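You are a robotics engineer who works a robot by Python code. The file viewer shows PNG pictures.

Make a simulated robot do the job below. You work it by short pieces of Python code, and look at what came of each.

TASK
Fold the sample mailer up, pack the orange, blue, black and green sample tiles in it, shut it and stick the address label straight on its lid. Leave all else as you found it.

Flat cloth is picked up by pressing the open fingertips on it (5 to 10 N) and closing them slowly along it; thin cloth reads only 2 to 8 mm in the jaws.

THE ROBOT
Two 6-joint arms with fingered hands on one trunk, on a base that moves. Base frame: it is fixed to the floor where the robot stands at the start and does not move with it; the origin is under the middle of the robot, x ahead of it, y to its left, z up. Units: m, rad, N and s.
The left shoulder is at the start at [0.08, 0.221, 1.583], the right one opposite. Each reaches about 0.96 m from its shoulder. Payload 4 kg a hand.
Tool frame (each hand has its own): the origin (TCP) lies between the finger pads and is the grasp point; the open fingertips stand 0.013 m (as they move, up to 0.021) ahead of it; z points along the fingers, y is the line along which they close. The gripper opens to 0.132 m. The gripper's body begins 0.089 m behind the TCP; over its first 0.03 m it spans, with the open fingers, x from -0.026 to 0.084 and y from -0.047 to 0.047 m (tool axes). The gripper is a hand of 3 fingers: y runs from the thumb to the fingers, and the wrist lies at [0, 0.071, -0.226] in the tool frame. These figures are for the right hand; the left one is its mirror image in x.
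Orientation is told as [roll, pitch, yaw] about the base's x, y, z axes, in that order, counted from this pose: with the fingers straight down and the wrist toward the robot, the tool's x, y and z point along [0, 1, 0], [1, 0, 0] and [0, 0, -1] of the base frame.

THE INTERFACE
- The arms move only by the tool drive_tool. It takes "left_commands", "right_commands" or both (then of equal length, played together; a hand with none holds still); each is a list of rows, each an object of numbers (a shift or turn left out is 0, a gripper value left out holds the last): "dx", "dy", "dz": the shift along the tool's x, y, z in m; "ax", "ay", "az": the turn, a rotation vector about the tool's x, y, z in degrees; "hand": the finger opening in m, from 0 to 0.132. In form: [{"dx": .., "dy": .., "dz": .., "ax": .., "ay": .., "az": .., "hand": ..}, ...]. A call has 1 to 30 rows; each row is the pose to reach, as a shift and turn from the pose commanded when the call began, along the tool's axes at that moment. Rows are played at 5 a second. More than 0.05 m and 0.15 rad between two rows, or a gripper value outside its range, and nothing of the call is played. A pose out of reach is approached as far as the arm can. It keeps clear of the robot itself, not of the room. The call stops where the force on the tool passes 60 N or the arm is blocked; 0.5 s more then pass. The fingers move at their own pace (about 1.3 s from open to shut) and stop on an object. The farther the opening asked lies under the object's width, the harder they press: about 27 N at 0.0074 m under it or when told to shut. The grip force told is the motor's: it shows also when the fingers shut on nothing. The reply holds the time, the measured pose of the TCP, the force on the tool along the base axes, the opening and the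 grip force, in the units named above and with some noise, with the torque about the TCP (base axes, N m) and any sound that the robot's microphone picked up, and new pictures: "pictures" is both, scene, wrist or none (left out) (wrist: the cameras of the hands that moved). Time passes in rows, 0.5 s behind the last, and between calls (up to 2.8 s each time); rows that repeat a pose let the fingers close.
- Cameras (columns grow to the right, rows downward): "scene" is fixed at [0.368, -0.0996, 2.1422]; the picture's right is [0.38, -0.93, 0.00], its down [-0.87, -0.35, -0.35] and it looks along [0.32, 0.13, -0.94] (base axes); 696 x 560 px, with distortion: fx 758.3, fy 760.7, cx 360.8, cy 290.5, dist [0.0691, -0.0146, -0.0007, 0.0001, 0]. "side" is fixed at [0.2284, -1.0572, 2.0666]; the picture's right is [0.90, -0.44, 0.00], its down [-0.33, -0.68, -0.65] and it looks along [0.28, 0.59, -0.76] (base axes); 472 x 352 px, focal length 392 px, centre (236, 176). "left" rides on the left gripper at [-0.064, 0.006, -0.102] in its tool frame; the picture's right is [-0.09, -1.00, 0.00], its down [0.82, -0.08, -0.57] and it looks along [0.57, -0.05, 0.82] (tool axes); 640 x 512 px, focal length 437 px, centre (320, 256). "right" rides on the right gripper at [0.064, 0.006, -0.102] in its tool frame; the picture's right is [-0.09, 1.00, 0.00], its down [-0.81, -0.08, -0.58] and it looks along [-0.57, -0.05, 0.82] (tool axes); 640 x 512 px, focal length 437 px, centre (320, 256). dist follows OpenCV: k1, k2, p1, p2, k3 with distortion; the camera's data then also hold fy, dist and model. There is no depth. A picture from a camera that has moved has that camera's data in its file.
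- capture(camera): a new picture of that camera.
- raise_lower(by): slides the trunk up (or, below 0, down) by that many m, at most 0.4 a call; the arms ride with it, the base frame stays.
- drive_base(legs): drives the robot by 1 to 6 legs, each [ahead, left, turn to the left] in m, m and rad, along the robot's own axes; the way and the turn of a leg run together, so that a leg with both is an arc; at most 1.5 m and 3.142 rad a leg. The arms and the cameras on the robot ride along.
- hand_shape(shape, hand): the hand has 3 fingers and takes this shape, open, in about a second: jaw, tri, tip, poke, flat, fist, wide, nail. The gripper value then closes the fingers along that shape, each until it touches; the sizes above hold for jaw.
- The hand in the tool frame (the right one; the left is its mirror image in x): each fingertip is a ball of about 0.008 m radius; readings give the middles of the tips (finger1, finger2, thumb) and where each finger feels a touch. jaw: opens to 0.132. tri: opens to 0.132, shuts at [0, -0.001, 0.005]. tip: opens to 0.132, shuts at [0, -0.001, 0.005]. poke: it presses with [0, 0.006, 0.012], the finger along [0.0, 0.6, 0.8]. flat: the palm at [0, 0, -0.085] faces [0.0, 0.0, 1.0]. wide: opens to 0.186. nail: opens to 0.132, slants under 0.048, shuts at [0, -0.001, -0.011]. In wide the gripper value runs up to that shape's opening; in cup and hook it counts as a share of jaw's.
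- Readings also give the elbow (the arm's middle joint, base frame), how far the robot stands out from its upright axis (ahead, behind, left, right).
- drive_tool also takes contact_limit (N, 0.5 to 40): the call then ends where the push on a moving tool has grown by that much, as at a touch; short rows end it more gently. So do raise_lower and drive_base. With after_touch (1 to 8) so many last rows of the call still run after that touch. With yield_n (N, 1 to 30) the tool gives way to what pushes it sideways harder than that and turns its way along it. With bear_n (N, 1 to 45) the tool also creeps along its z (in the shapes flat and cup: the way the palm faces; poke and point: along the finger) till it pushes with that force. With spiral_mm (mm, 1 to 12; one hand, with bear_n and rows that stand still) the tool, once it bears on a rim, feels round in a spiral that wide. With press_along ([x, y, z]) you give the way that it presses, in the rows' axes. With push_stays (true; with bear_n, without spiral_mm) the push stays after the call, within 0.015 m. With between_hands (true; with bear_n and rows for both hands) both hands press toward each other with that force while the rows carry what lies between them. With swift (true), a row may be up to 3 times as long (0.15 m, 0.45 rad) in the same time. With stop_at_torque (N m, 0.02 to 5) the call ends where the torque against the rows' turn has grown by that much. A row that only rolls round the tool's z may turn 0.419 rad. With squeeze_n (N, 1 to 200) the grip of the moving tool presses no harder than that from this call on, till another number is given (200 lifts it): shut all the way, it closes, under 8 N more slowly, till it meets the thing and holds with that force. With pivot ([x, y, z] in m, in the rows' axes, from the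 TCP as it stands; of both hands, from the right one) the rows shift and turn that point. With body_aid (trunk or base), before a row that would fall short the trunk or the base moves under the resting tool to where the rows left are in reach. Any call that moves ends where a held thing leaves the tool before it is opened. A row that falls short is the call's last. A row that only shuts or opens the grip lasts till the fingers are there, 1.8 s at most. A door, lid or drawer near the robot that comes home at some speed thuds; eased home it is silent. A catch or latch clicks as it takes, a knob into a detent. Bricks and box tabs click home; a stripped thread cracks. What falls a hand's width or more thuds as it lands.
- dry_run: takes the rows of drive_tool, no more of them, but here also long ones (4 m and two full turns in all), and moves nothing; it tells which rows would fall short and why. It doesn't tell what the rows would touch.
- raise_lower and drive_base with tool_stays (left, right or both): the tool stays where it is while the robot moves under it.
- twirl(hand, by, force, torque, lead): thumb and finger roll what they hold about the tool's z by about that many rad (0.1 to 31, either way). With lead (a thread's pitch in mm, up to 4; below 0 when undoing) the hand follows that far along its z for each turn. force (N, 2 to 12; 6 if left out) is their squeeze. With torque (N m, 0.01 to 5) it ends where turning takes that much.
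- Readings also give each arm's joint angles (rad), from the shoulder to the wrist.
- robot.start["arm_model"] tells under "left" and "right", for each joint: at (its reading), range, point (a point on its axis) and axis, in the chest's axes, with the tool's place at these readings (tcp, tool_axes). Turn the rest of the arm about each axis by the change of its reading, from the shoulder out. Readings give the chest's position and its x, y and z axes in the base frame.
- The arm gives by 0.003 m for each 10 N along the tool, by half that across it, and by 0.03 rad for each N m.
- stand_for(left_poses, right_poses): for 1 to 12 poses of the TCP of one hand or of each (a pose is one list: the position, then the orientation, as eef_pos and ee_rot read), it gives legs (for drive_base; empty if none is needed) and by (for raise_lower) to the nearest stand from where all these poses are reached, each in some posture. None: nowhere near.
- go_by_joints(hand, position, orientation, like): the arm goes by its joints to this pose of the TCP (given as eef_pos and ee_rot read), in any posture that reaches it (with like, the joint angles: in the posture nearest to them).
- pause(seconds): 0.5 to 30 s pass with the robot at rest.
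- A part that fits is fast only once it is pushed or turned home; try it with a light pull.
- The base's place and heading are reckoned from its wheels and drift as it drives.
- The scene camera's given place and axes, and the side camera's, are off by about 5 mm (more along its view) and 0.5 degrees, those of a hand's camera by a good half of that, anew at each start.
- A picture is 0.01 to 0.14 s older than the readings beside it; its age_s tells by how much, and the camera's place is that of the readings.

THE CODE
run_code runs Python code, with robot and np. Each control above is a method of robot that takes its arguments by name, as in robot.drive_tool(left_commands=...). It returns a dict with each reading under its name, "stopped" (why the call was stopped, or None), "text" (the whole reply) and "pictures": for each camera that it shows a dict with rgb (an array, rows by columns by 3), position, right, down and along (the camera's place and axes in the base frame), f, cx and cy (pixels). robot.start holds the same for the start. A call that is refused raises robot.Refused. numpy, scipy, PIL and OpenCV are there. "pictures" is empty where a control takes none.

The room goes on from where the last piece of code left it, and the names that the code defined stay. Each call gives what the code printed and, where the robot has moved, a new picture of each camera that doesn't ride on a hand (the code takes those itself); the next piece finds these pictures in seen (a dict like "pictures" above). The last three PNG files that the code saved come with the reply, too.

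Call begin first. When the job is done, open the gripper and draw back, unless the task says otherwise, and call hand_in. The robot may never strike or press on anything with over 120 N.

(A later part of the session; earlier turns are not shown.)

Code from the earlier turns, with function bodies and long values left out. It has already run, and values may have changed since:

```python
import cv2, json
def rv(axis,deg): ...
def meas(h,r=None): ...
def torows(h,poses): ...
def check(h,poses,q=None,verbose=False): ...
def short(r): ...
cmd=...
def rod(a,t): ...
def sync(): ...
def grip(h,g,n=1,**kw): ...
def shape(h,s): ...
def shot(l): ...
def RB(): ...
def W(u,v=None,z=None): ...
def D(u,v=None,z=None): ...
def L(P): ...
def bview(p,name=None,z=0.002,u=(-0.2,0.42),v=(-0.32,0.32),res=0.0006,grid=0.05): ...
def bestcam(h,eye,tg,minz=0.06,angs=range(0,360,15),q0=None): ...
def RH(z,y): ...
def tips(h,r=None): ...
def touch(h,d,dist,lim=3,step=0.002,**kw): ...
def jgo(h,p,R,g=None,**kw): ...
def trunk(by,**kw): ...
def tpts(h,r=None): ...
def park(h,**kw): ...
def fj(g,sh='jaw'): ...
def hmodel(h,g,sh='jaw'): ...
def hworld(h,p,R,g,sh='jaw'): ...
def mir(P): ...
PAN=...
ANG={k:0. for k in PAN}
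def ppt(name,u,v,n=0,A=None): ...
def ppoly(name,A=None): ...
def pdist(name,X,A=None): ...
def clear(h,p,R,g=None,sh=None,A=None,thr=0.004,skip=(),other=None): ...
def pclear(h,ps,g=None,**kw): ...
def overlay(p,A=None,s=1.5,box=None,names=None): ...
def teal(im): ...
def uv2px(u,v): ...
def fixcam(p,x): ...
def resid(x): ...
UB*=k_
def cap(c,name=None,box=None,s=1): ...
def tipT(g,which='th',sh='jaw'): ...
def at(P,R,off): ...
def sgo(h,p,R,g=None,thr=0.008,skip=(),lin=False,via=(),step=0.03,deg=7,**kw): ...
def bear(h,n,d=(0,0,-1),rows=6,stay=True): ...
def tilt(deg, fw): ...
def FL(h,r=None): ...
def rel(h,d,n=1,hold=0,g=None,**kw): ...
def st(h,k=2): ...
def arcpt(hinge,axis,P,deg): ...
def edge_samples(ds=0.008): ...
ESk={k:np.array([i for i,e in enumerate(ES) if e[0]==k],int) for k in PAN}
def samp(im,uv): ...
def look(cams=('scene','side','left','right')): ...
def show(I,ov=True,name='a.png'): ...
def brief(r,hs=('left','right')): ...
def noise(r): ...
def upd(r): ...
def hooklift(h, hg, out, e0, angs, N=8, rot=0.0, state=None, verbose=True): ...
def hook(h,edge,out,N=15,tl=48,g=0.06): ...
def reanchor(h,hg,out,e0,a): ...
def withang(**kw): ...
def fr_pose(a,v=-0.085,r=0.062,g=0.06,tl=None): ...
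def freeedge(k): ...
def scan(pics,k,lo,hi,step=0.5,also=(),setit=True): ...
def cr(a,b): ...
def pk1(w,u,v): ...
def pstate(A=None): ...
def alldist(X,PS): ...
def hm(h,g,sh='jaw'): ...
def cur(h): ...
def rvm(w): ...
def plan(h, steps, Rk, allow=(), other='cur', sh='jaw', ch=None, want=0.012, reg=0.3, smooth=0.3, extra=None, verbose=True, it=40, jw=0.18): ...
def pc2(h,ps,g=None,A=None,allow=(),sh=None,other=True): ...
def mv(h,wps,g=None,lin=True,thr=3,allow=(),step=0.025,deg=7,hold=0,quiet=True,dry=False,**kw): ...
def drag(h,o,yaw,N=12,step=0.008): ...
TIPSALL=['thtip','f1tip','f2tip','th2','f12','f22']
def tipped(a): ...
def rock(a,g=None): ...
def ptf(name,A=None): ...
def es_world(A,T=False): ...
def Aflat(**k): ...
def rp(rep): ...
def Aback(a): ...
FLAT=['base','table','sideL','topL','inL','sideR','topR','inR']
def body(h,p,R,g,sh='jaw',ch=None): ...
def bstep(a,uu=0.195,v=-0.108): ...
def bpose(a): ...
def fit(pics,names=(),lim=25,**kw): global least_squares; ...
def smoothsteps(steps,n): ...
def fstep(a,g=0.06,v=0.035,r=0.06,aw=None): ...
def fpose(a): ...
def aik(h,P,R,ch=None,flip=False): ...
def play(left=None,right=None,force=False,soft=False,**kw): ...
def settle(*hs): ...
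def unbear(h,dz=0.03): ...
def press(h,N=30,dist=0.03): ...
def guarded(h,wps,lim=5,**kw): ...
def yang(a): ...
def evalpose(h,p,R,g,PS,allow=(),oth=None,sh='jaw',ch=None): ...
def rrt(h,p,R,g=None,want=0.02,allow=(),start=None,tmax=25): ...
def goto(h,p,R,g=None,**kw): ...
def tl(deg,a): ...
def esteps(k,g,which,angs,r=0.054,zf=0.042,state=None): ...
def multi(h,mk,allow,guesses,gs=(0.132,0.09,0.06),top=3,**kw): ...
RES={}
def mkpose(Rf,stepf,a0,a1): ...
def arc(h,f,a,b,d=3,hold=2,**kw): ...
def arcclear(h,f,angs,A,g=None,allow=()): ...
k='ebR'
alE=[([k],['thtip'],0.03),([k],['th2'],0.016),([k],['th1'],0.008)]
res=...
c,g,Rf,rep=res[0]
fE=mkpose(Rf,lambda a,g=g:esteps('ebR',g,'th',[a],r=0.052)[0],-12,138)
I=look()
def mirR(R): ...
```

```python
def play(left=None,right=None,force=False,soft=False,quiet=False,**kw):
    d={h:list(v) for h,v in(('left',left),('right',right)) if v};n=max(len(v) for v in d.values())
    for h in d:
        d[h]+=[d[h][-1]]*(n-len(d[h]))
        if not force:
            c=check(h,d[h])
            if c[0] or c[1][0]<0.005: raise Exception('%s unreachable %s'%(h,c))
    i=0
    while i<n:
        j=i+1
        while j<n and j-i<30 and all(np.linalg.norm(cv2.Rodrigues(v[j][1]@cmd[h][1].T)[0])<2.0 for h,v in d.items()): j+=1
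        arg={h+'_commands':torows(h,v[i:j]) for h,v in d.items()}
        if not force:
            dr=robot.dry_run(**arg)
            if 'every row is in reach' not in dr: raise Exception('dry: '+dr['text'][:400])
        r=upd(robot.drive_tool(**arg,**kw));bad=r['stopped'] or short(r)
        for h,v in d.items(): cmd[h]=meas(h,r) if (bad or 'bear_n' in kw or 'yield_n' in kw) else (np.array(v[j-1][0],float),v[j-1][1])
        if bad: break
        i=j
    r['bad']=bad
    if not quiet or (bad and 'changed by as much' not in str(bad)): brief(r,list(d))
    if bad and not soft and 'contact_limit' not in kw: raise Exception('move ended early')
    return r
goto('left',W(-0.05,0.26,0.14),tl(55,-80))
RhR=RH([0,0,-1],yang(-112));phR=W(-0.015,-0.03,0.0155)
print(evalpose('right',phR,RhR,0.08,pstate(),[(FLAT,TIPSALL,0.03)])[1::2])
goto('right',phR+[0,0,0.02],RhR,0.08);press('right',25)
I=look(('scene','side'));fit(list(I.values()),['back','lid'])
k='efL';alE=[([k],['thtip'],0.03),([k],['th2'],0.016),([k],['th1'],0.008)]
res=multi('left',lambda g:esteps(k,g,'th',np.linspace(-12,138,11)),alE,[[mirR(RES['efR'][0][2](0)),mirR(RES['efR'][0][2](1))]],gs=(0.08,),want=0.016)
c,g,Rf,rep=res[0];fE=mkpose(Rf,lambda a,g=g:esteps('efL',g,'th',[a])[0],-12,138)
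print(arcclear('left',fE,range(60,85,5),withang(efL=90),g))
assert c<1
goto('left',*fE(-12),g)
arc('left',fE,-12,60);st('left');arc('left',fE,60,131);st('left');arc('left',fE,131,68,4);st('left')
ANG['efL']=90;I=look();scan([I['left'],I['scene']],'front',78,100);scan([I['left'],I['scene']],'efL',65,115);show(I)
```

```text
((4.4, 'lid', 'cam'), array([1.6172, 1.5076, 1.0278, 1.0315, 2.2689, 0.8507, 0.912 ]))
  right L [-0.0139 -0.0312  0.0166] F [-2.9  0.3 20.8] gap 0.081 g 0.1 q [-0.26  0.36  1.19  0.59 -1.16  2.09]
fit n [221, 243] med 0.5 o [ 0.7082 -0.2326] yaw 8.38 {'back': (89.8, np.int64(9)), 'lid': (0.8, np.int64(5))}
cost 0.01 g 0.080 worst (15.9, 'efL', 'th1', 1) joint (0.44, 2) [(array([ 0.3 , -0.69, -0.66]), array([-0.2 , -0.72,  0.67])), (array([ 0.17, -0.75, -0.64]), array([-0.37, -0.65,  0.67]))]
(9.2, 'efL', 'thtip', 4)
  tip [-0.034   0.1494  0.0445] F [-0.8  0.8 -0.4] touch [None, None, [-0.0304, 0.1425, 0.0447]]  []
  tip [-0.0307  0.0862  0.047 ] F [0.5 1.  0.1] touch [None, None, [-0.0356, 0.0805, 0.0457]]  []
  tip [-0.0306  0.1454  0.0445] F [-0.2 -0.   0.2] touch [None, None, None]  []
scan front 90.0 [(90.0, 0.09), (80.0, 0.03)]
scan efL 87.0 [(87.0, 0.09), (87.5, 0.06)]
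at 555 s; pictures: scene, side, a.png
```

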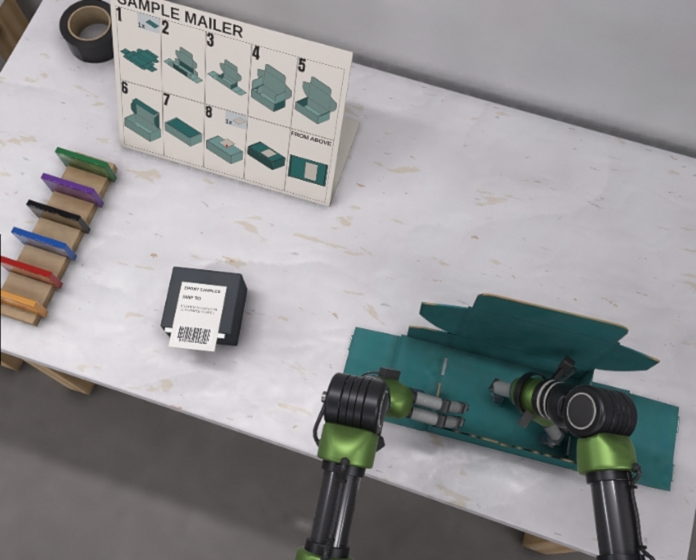

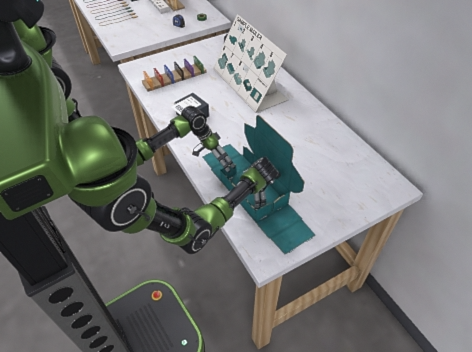

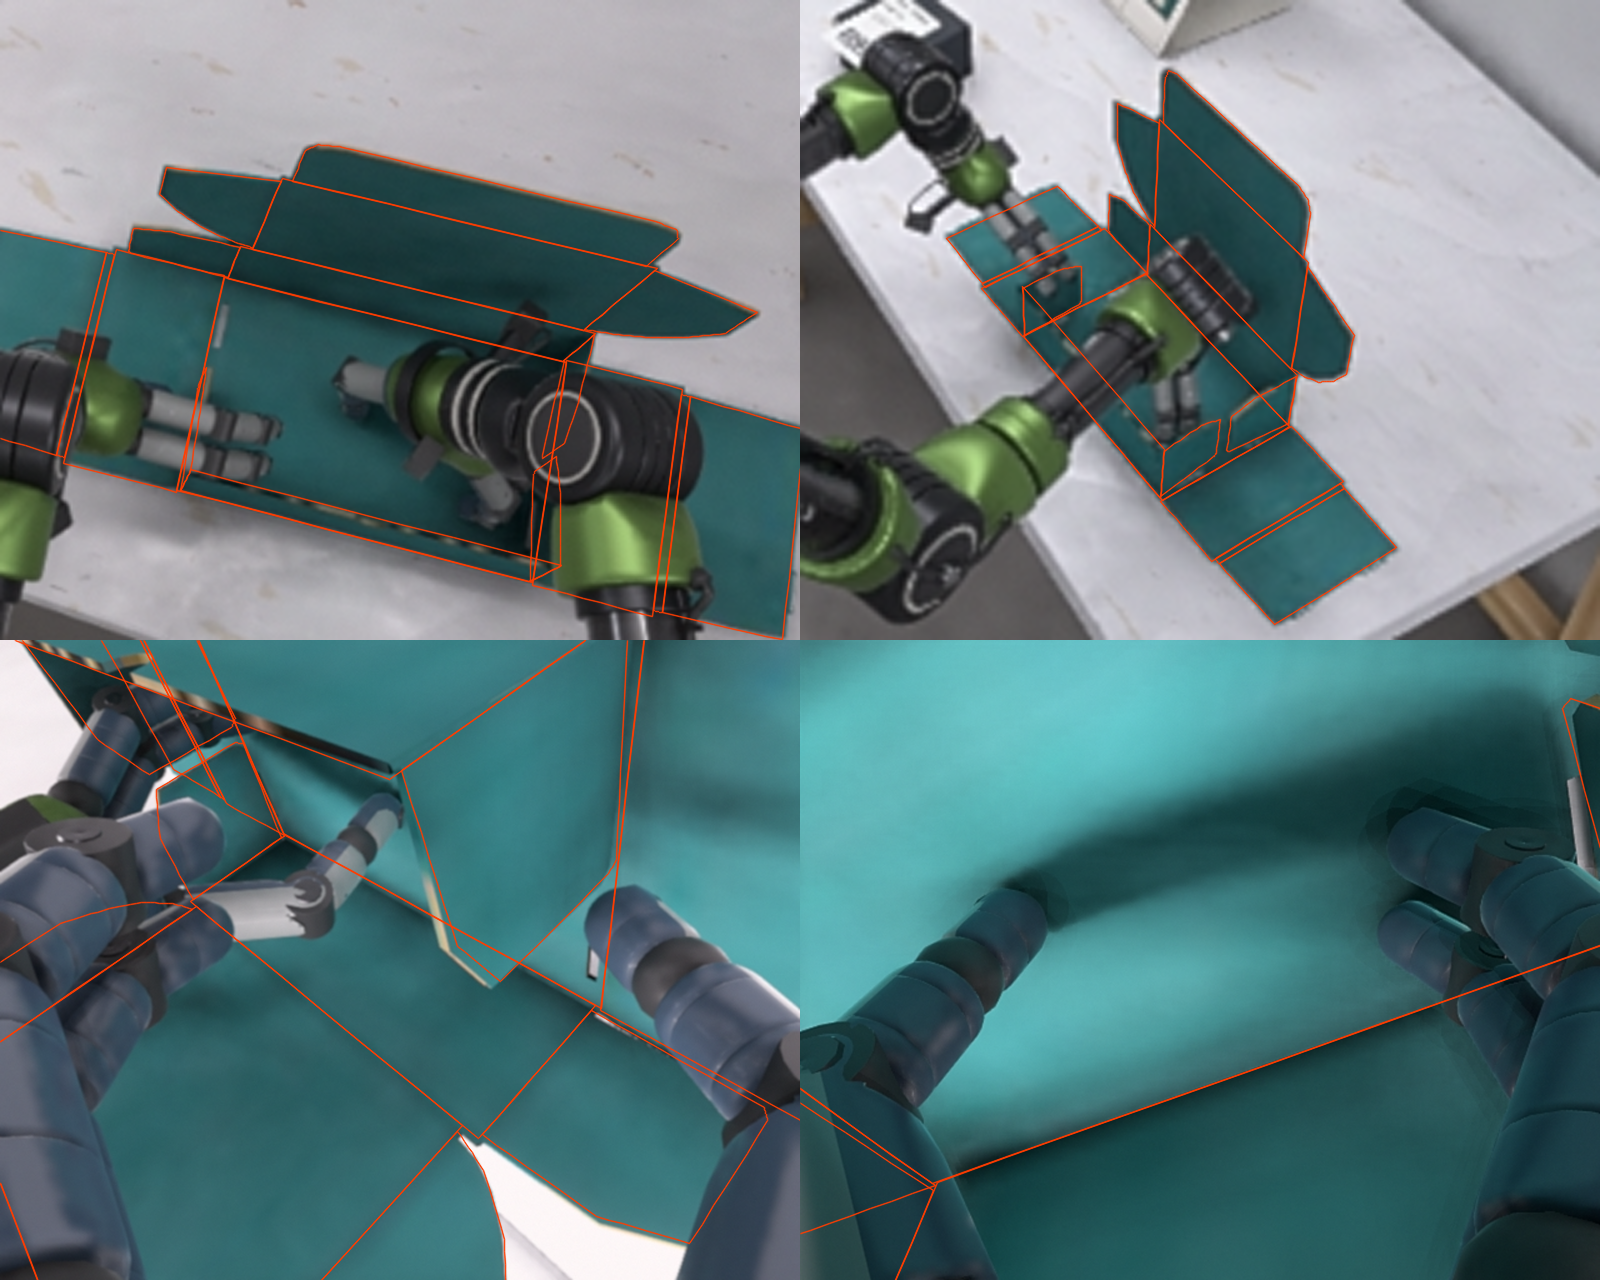

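```python
ANG['efL']=89;ANG['front']=89
k='ebL';alE=[([k],['thtip'],0.03),([k],['th2'],0.016),([k],['th1'],0.008)]
res=multi('left',lambda g:esteps(k,g,'th',np.linspace(-12,138,11),r=0.052),alE,[[RH([-0.29,-0.66,-0.69],[-0.81,-0.22,0.55]),RH([0,-0.89,-0.46],[-0.22,-0.45,0.87])]],gs=(0.08,),want=0.016)
c,g,Rf,rep=res[0];assert c<1
fE=mkpose(Rf,lambda a,g=g:esteps('ebL',g,'th',[a],r=0.052)[0],-12,138)
print(arcclear('left',fE,range(60,85,5),withang(ebL=90),g))
goto('left',*fE(-12),g)
arc('left',fE,-12,60);st('left');arc('left',fE,60,100);st('left');arc('left',fE,100,131);st('left')
arc('left',fE,131,68,4);st('left')
ANG['ebL']=90;I=look();fit([I['scene'],I['side']],['back','lid']);scan([I['left'],I['scene']],'ebL',65,115);scan([I['left'],I['scene']],'efL',65,115);show(I)
```

```text
cost 0.01 g 0.080 worst (16.0, 'wingL', 'body', 10) joint (0.18, 3) [(array([-0.16, -0.81, -0.57]), array([-0.69, -0.33,  0.65])), (array([-0.08, -0.92, -0.39]), array([-0.35, -0.34,  0.87]))]
(8.9, 'ebL', 'thtip', 4)
  tip [0.0386 0.15   0.042 ] F [1.  1.1 0.1] touch [None, None, [0.034, 0.1436, 0.0427]]  []
  tip [0.0264 0.1172 0.0419] F [ 0.2  1.4 -0.3] touch [None, None, [0.0317, 0.1088, 0.0366]]  []
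  tip [0.0325 0.0888 0.0423] F [-0.2  1.3 -0.1] touch [None, None, [0.0377, 0.0798, 0.036]]  []
  tip [0.0328 0.1443 0.0414] F [ 0.1 -0.  -0.2] touch [None, None, None]  []
fit n [216, 237] med 0.5 o [ 0.7087 -0.2325] yaw 8.36 {'back': (89.6, np.int64(19)), 'lid': (0.1, np.int64(7))}
scan ebL 92.0 [(92.0, 0.21), (92.0, 0.02)]
scan efL 100.5 [(114.5, 0.06), (91.5, 0.05)]
at 575 s; pictures: scene, side, a.png
```

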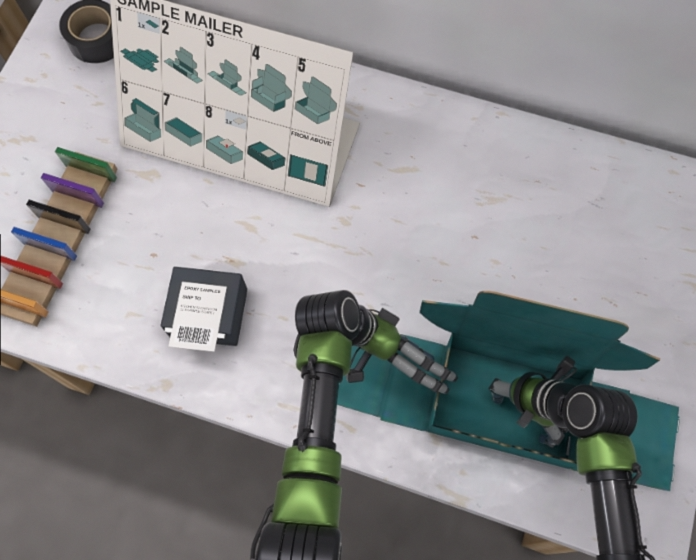

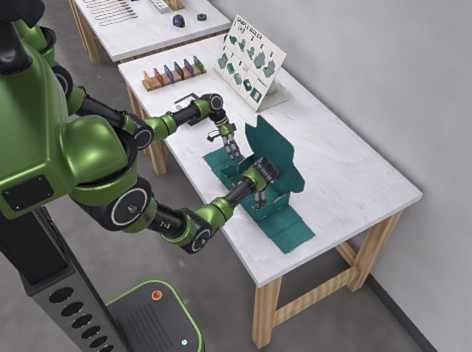

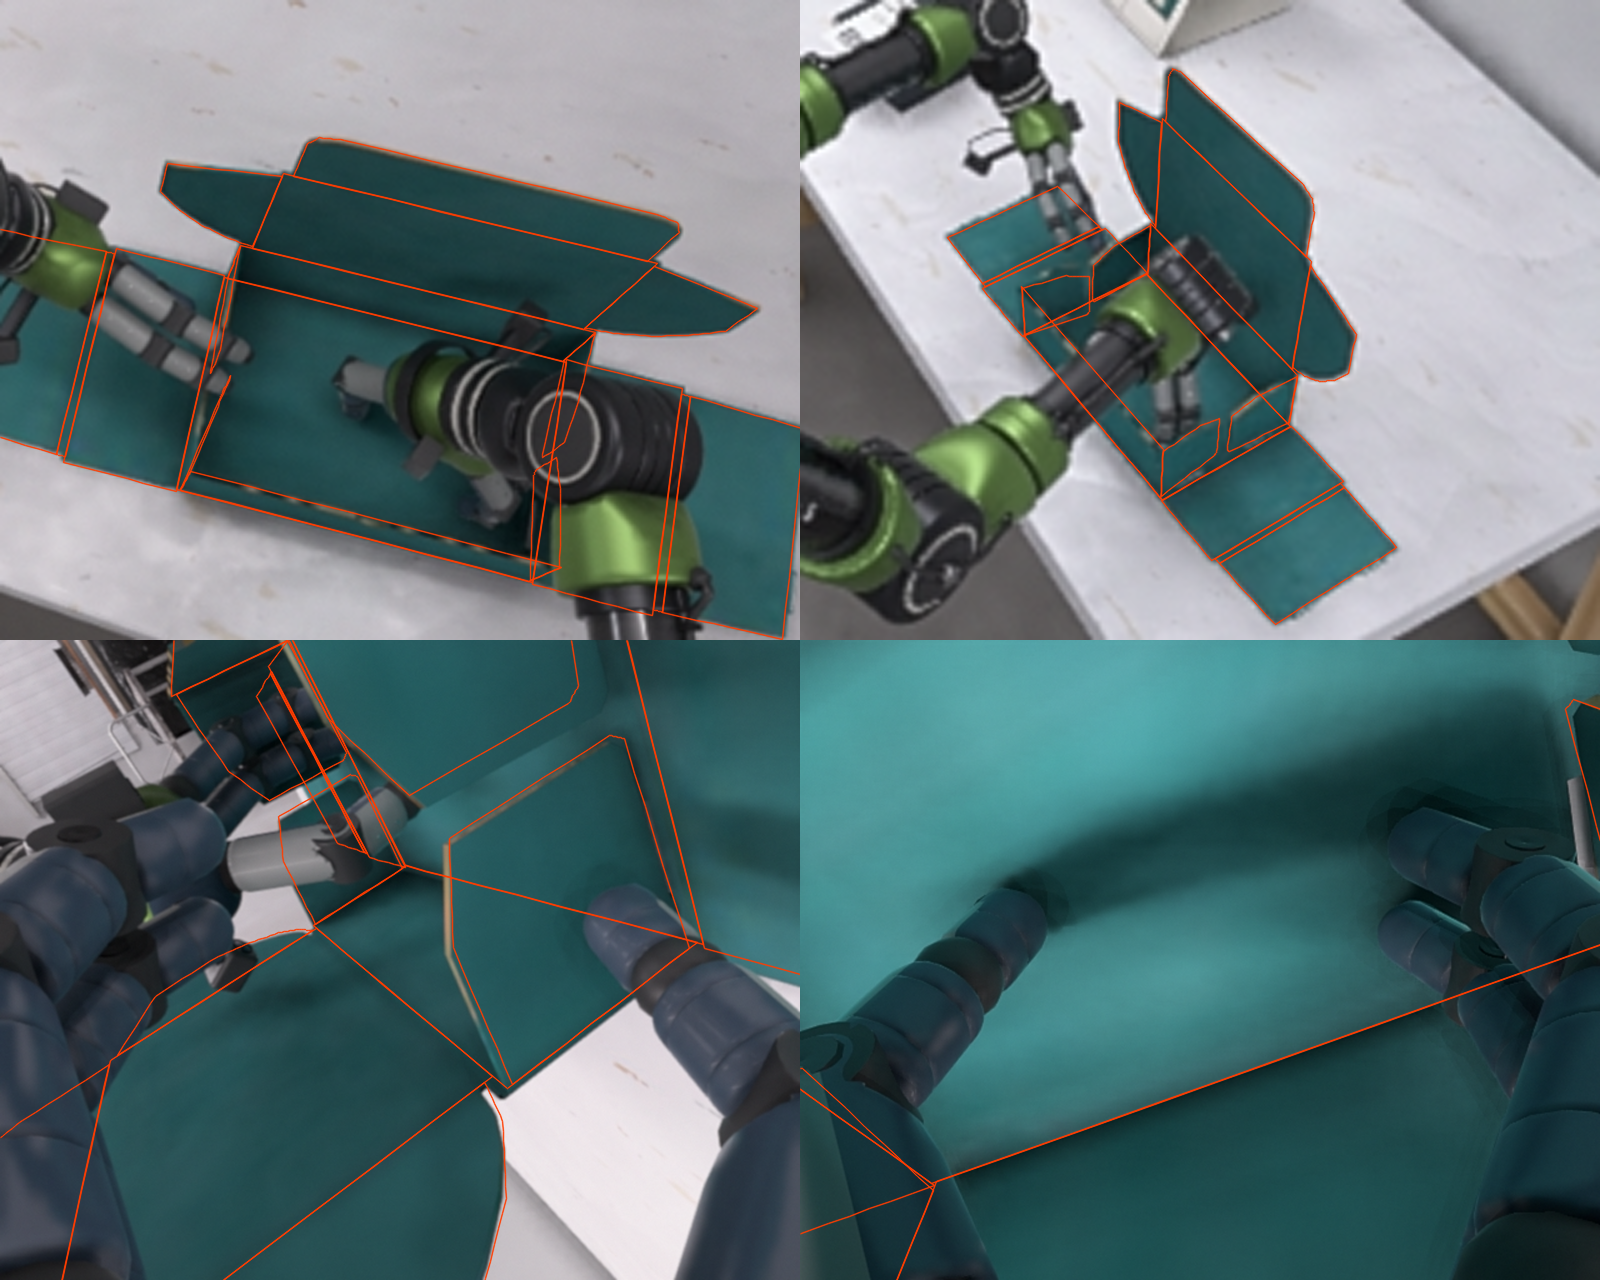

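```python
ANG['efL']=90;ANG['lid']=0.5;ANG['back']=89.5
def lstep(a,g=0.06): A=withang(back=a);return (ppt('lid',0.27,0.075,0.010,A),tipT(g,'f'),g,withang(back=min(a,89.5)))
res=multi('left',lambda g:[lstep(a,g) for a in(95,88,80,72)],[(['lid','wingL'],['f1tip','f2tip','f12','f22'],0.03)],[[tl(75,-15)],[tl(60,-30)]],gs=(0.06,))
c,g,Rf,rep=res[0];fL=mkpose(Rf,lstep,95,72)
goto('left',*fL(95),g)
arc('left',fL,95,77,1.5);st('left',0);I=look(('scene','side'));ANG['back']=78;fit(list(I.values()),['back','lid'])
arc('left',fL,77,95,2);ANG['back']=86;I=look(('scene','side'));fit(list(I.values()),['back','lid','wingL','wingR']);show(I)
```

```text
cost 0.00 g 0.060 worst (11.9, 'lid', 'thtip', 3) joint (0.59, 2) [(array([ 0.9 , -0.17, -0.39]), array([0.42, 0.15, 0.9 ])), (array([ 0.9 , -0.17, -0.39]), array([0.42, 0.15, 0.9 ]))]
cost 0.01 g 0.060 worst (11.8, 'tuck', 'f22', 1) joint (0.6, 2) [(array([ 0.89, -0.28, -0.36]), array([0.42, 0.2 , 0.89])), (array([ 0.89, -0.28, -0.36]), array([0.42, 0.2 , 0.89]))]
  tip [0.1068 0.0599 0.1955] F [ 0.  -0.3  0. ] touch [None, None, None]  []
fit n [241, 231] med 0.5 o [ 0.7088 -0.232 ] yaw 8.28 {'back': (77.0, np.int64(20)), 'lid': (-1.3, np.int64(4))}
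fit n [232, 237] med 0.5 o [ 0.7089 -0.2318] yaw 8.27 {'back': (85.8, np.int64(19)), 'lid': (-0.9, np.int64(7)), 'wingL': (1.0, np.int64(43)), 'wingR': (2.0, np.int64(46))}
at 589 s; pictures: scene, side, a.png
```

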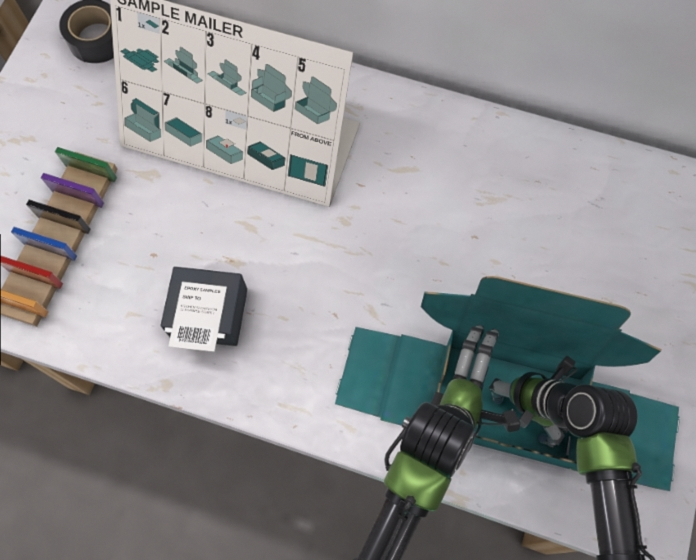

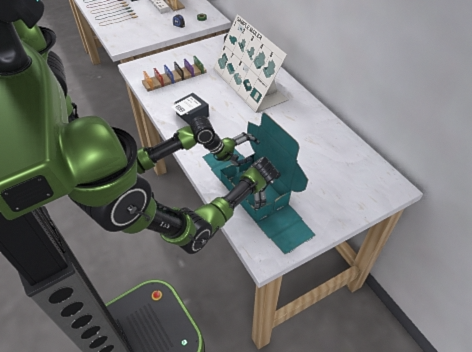

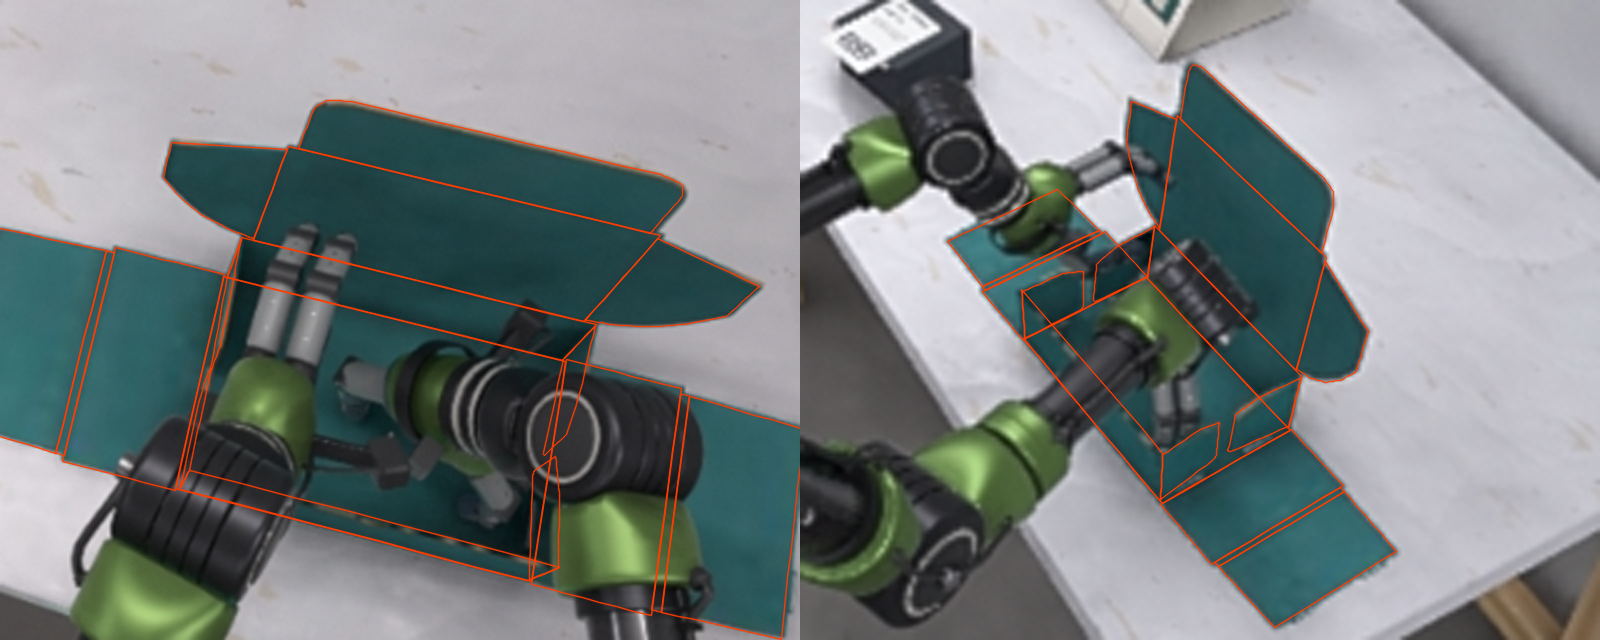

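```python
ANG.update(back=85.3,lid=0,wingL=0.5,wingR=1.5)
Rk=tl(48,-90);eL=np.array([0,0.2789,0.001])
goto('left',at(eL+[0,0.016,0.034],Rk,tipT(0.06)),Rk,0.06)
unbear('right',0.025)
RhR=RH([0,0,-1],yang(-125));phR=W(-0.005,-0.042,0.0165)
print(evalpose('right',phR,RhR,0.035,pstate(),[(FLAT,TIPSALL,0.03)])[1::2])
grip('right',0.035,2,quiet=True);mv('right',[(phR+[0,0,0.015],RhR)],step=0.01);press('right',30,0.025)
I=look(('scene','side','left'));fit(list(I.values()),[])
def hook(h,edge,out,N=9,tl_=48,g=0.06):
    out=np.array(out,float);R=tilt(tl_,-out[:2]);e=np.array(edge,float)
    mv(h,[(at(e+out*0.014+[0,0,0.019],R,tipT(g)),R)],step=0.01);settle(h)
    touch(h,[0,0,-1],0.016,lim=2,quiet=True);st(h)
    rel(h,-out*0.005,2,2)
    for i in range(12):
        rel(h,-out*0.0015,1,2);F=FL(h)
        if F@out>N: break
    st(h)
hook('left',eL,[0,1,0],N=8)
hgL=[0,0.2,0.001]
hs=hooklift('left',hgL,[0,1,0],eL,[4,8,14,20,28],N=9,rot=0.0)
I=look();ANG['topL']=ANG['inL']=12*(not hs['lost']);show(I)
```

```text
((9.5, 'efR', 'f11'), array([1.6245, 1.4983, 1.0161, 1.0602, 2.3628, 0.9617, 0.6977]))
  right L [-0.0047 -0.0423  0.0165] F [-6.  -3.2 22.7] gap 0.0335 g 1.5 q [-0.26  0.35  1.22  0.48 -1.04  2.32]
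fit n [238, 251, 39] med 0.5 o [ 0.71   -0.2302] yaw 8.08 {}
  tip [0.0013 0.2908 0.0079] F [ 0.2 -0.3  1.7] touch [None, None, [0.0006, 0.2863, -0.0016]] stopped in row 8 (left hand): the force on the tool changed by as much as was asked; the commanded pose now lies on the row's line, as far along as the tool got []
  tip [0.0025 0.2853 0.0092] F [-0.2  8.9  3.5] touch [None, None, [0.0025, 0.2802, 0.0028]]  []
a 4 Fr 9.1 Ft 0.7 dr 0.0000 [[0.0036, 0.2816, 0.0042]]
a 8 Fr 10.9 Ft 0.5 dr 0.0000 [[0.0028, 0.2803, 0.0124]]
a 14 Fr 10.3 Ft 1.0 dr 0.0006 [[0.0024, 0.2766, 0.0222]]
a 20 Fr 10.6 Ft 1.1 dr 0.0010 [[0.0011, 0.277, 0.0283]]
a 28 Fr 9.8 Ft 1.5 dr 0.0014 [[0.0019, 0.2698, 0.0397]]
at 619 s; pictures: scene, side, a.png
```

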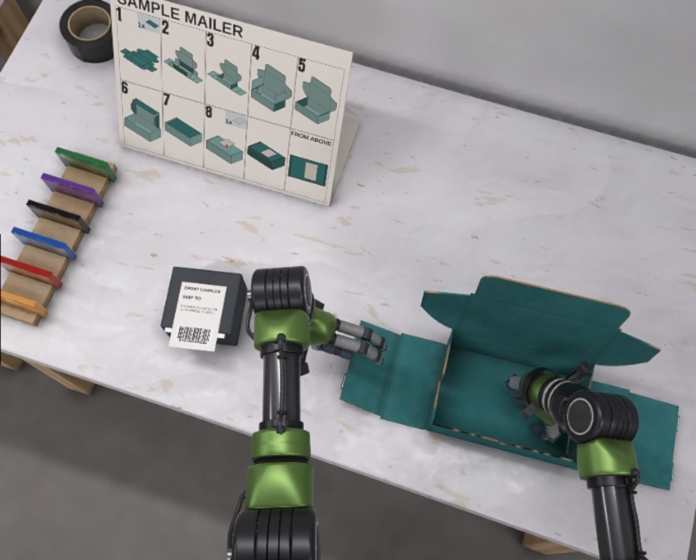

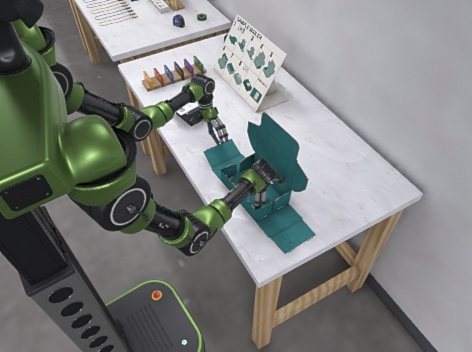

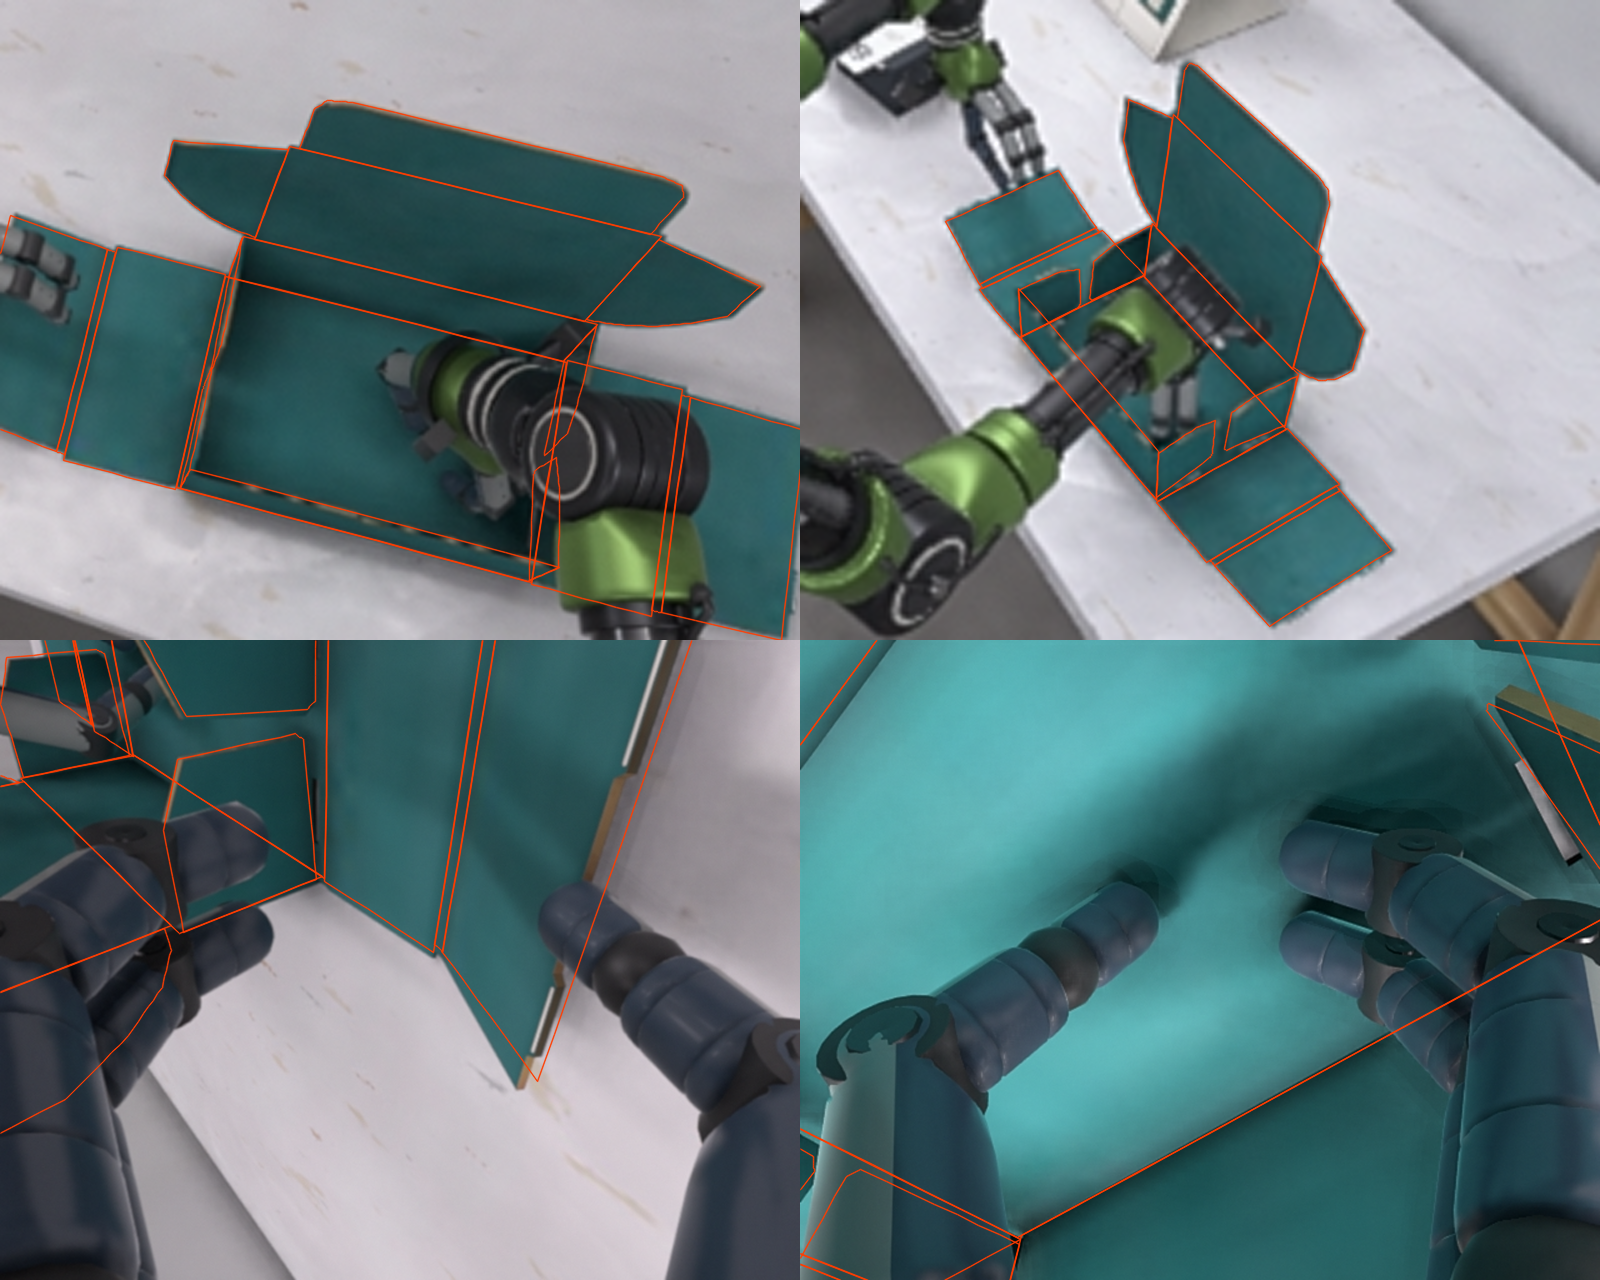

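```python
hs=reanchor('left',np.array(hgL),[0,1,0],eL,28)
hs=hooklift('left',hgL,[0,1,0],eL,[38,48,58,68,78,88],N=9,rot=0.0,state=hs) if 0 else None
def hooklift2(h,hg,out,e0,a0,angs,N=9,rot=0.3):
    out=np.array(out,float);ax=np.cross(out,[0,0,1]);hg=np.array(hg,float);rad=np.linalg.norm(np.array(e0)-hg);p0,R0_=cmd[h];E=lambda a,dr:W(hg+rv(ax,a)@out*(rad+dr));dr=0;ap=a0
    def pose(a,dr): Q=rv(D(ax),(a-a0)*rot);return (E(a,dr)+Q@(p0-E(a0,0)),Q@R0_)
    for a in angs:
        n=max(1,int(np.ceil(abs(a-ap)/2.5)));play(**{h:[pose(t,dr) for t in np.linspace(ap,a,n+1)[1:]]+[pose(a,dr)]*2},quiet=True);ap=a
        F=FL(h);er=rv(ax,a)@out;fr=F@er;ft=-F@np.cross(ax,er);print('a',a,'Fr %.1f Ft %.1f dr %.4f'%(fr,ft,dr),[t.tolist() for t in tpts(h) if t is not None])
        if fr<1: return False
        dr+=np.clip((fr-N)*0.0003,-0.001,0.001)
    return True
ok=hooklift2('left',hgL,[0,1,0],eL,28,[38,48,58,68,78,88])
I=look(('scene','side','left'));ANG['topL']=ANG['inL']=44;show(I)
```

```text
a 38 Fr 11.1 Ft 1.8 dr 0.0000 [[0.0035, 0.262, 0.0526]]
a 48 Fr 10.1 Ft 1.9 dr 0.0006 [[0.0009, 0.2551, 0.0606]]
a 58 Fr 7.1 Ft 1.4 dr 0.0010 [[0.0042, 0.2411, 0.0704]]
a 68 Fr 7.3 Ft 1.5 dr 0.0004 [[0.0025, 0.2281, 0.0769]]
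a 78 Fr 7.0 Ft 0.9 dr -0.0001 [[0.002, 0.2121, 0.0796]]
a 88 Fr 6.7 Ft 0.9 dr -0.0007 [[0.001, 0.1997, 0.0794]]
at 628 s; pictures: scene, side, a.png
```

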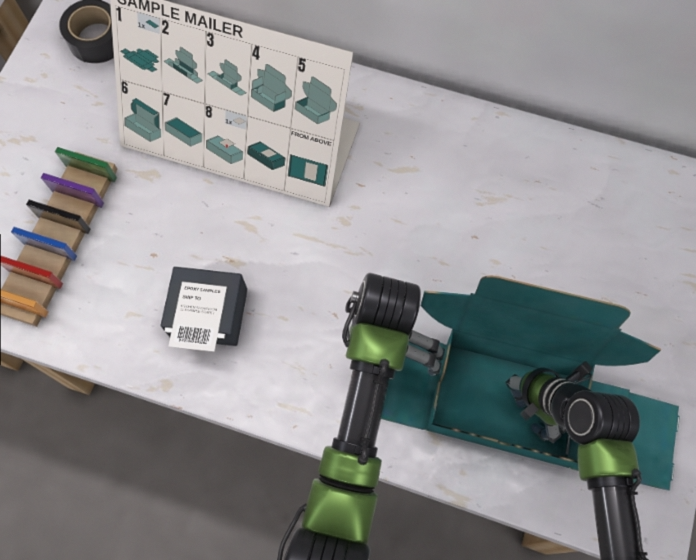

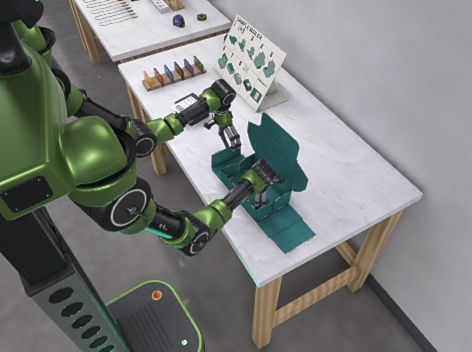

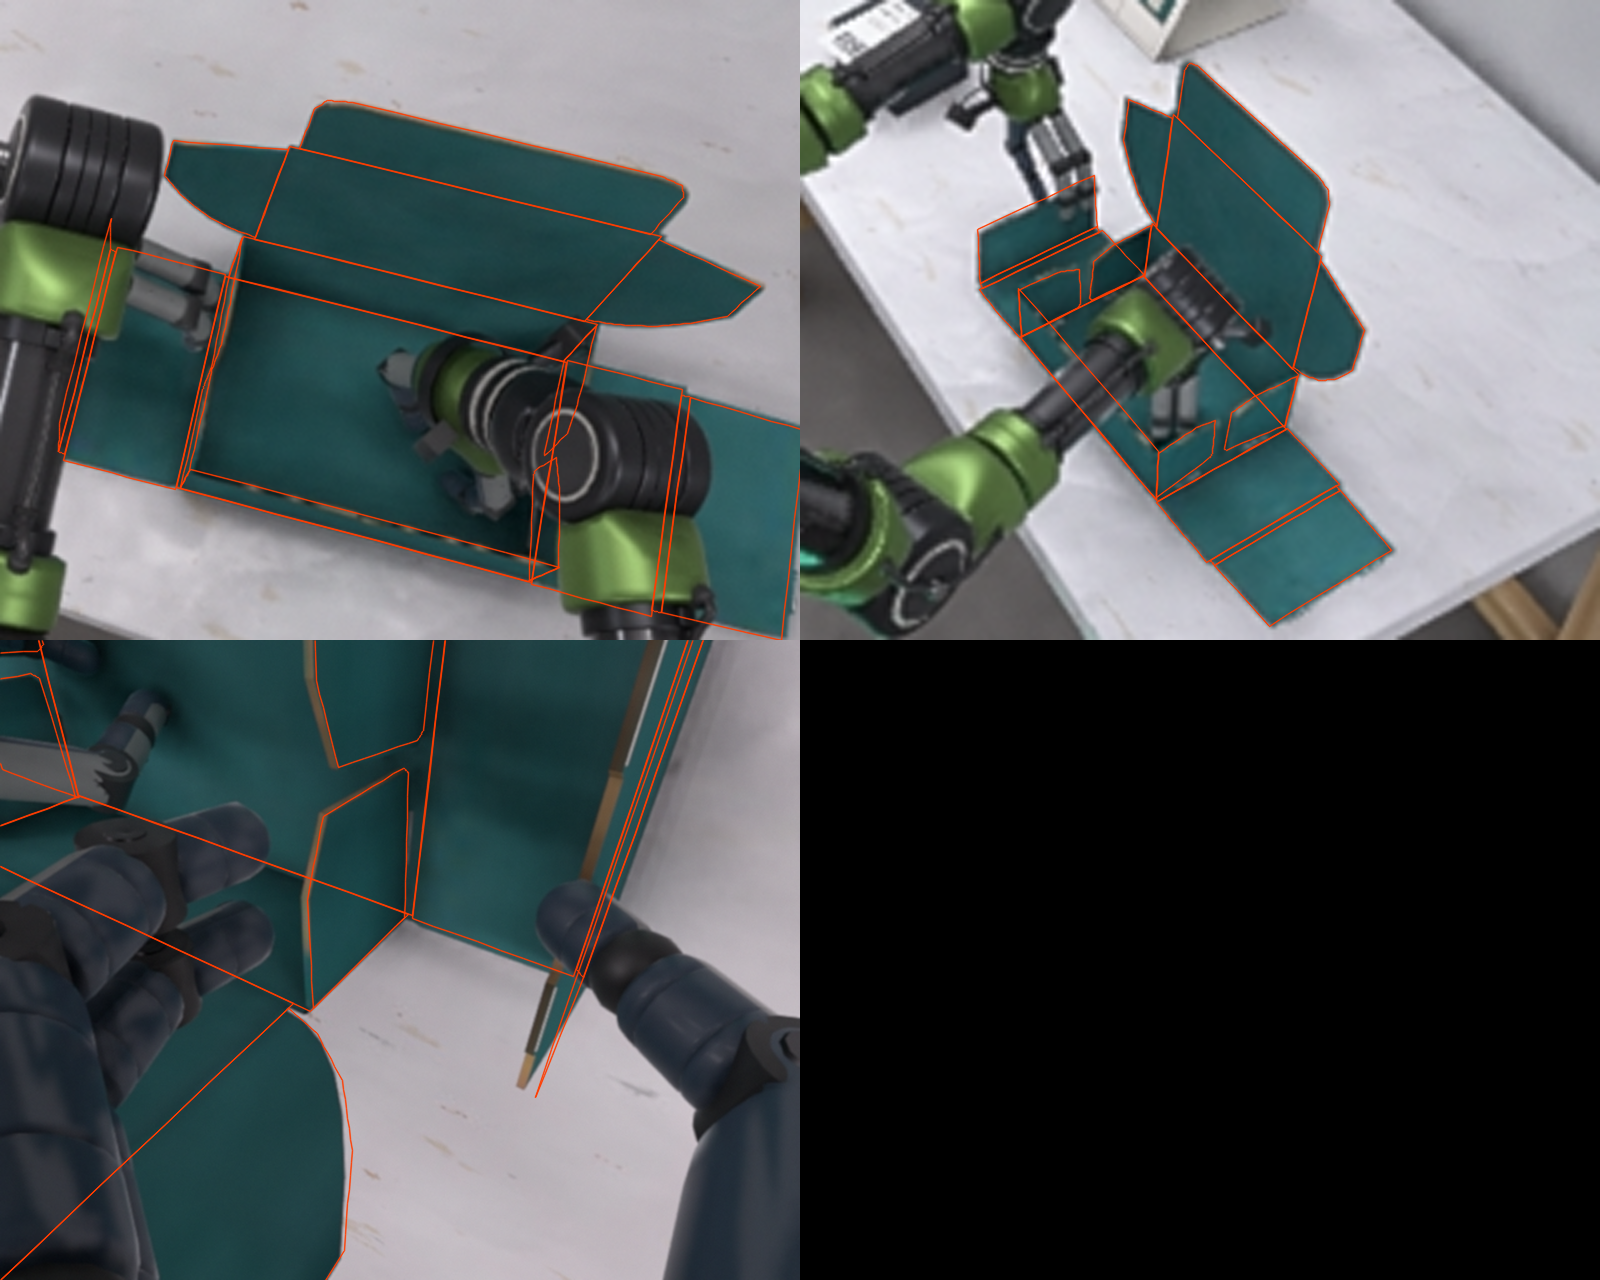

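```python
ANG['bL']=90.;ANG['bR']=0.
for k in('bL','bR'): ESk[k]=np.array([],int)
def ptf(name,A=None):
    A=A or ANG;par,hp,od,poly=PAN[name]
    if par is None:
        Q=rod([0,-1,0],np.radians(A['base']));hp=np.array([-UB,0,0]);return Q,hp-Q@hp+[0,0,0.001+0.003*A['dz']]
    a=A['b'+name[-1]]/2 if name[:-1] in('top','in') else A[name]
    R,t=ptf(par,A);Q=rod((od[1],-od[0],0),np.radians(a));hp=np.array([hp[0],hp[1],0])
    return R@Q,t+R@(hp-Q@hp)
_fe=freeedge
def freeedge(k): return _fe('in'+k[-1]) if k in('bL','bR') else _fe(k)
ok=hooklift2('left',hgL,[0,1,0],eL,88,[78,68,60,54,48],N=4,rot=0.3)
rel('left',[0,0.016,0.016],4,2)
I=look(('scene','side','left'));ANG['bL']=50;fit(list(I.values()),['bL','sideL'],search=(0.02,0.01,0.005,0.003));show(I)
```

```text
a 78 Fr 7.3 Ft 0.1 dr 0.0000 [[0.0015, 0.2148, 0.0781]]
a 68 Fr 6.2 Ft 0.2 dr 0.0010 [[0.0021, 0.2274, 0.0738]]
a 60 Fr 5.2 Ft -0.2 dr 0.0016 [[0.0028, 0.237, 0.0706]]
a 54 Fr 5.4 Ft -0.1 dr 0.0020 [[0.0031, 0.2473, 0.0668]]
a 48 Fr 4.5 Ft -0.3 dr 0.0024 [[0.0034, 0.2505, 0.0618]]
fit n [242, 250, 52] med 0.49 o [ 0.7101 -0.231 ] yaw 8.3 {'bL': (46.6, np.int64(0)), 'sideL': (1.9, np.int64(38))}
at 635 s; pictures: scene, side, a.png
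```

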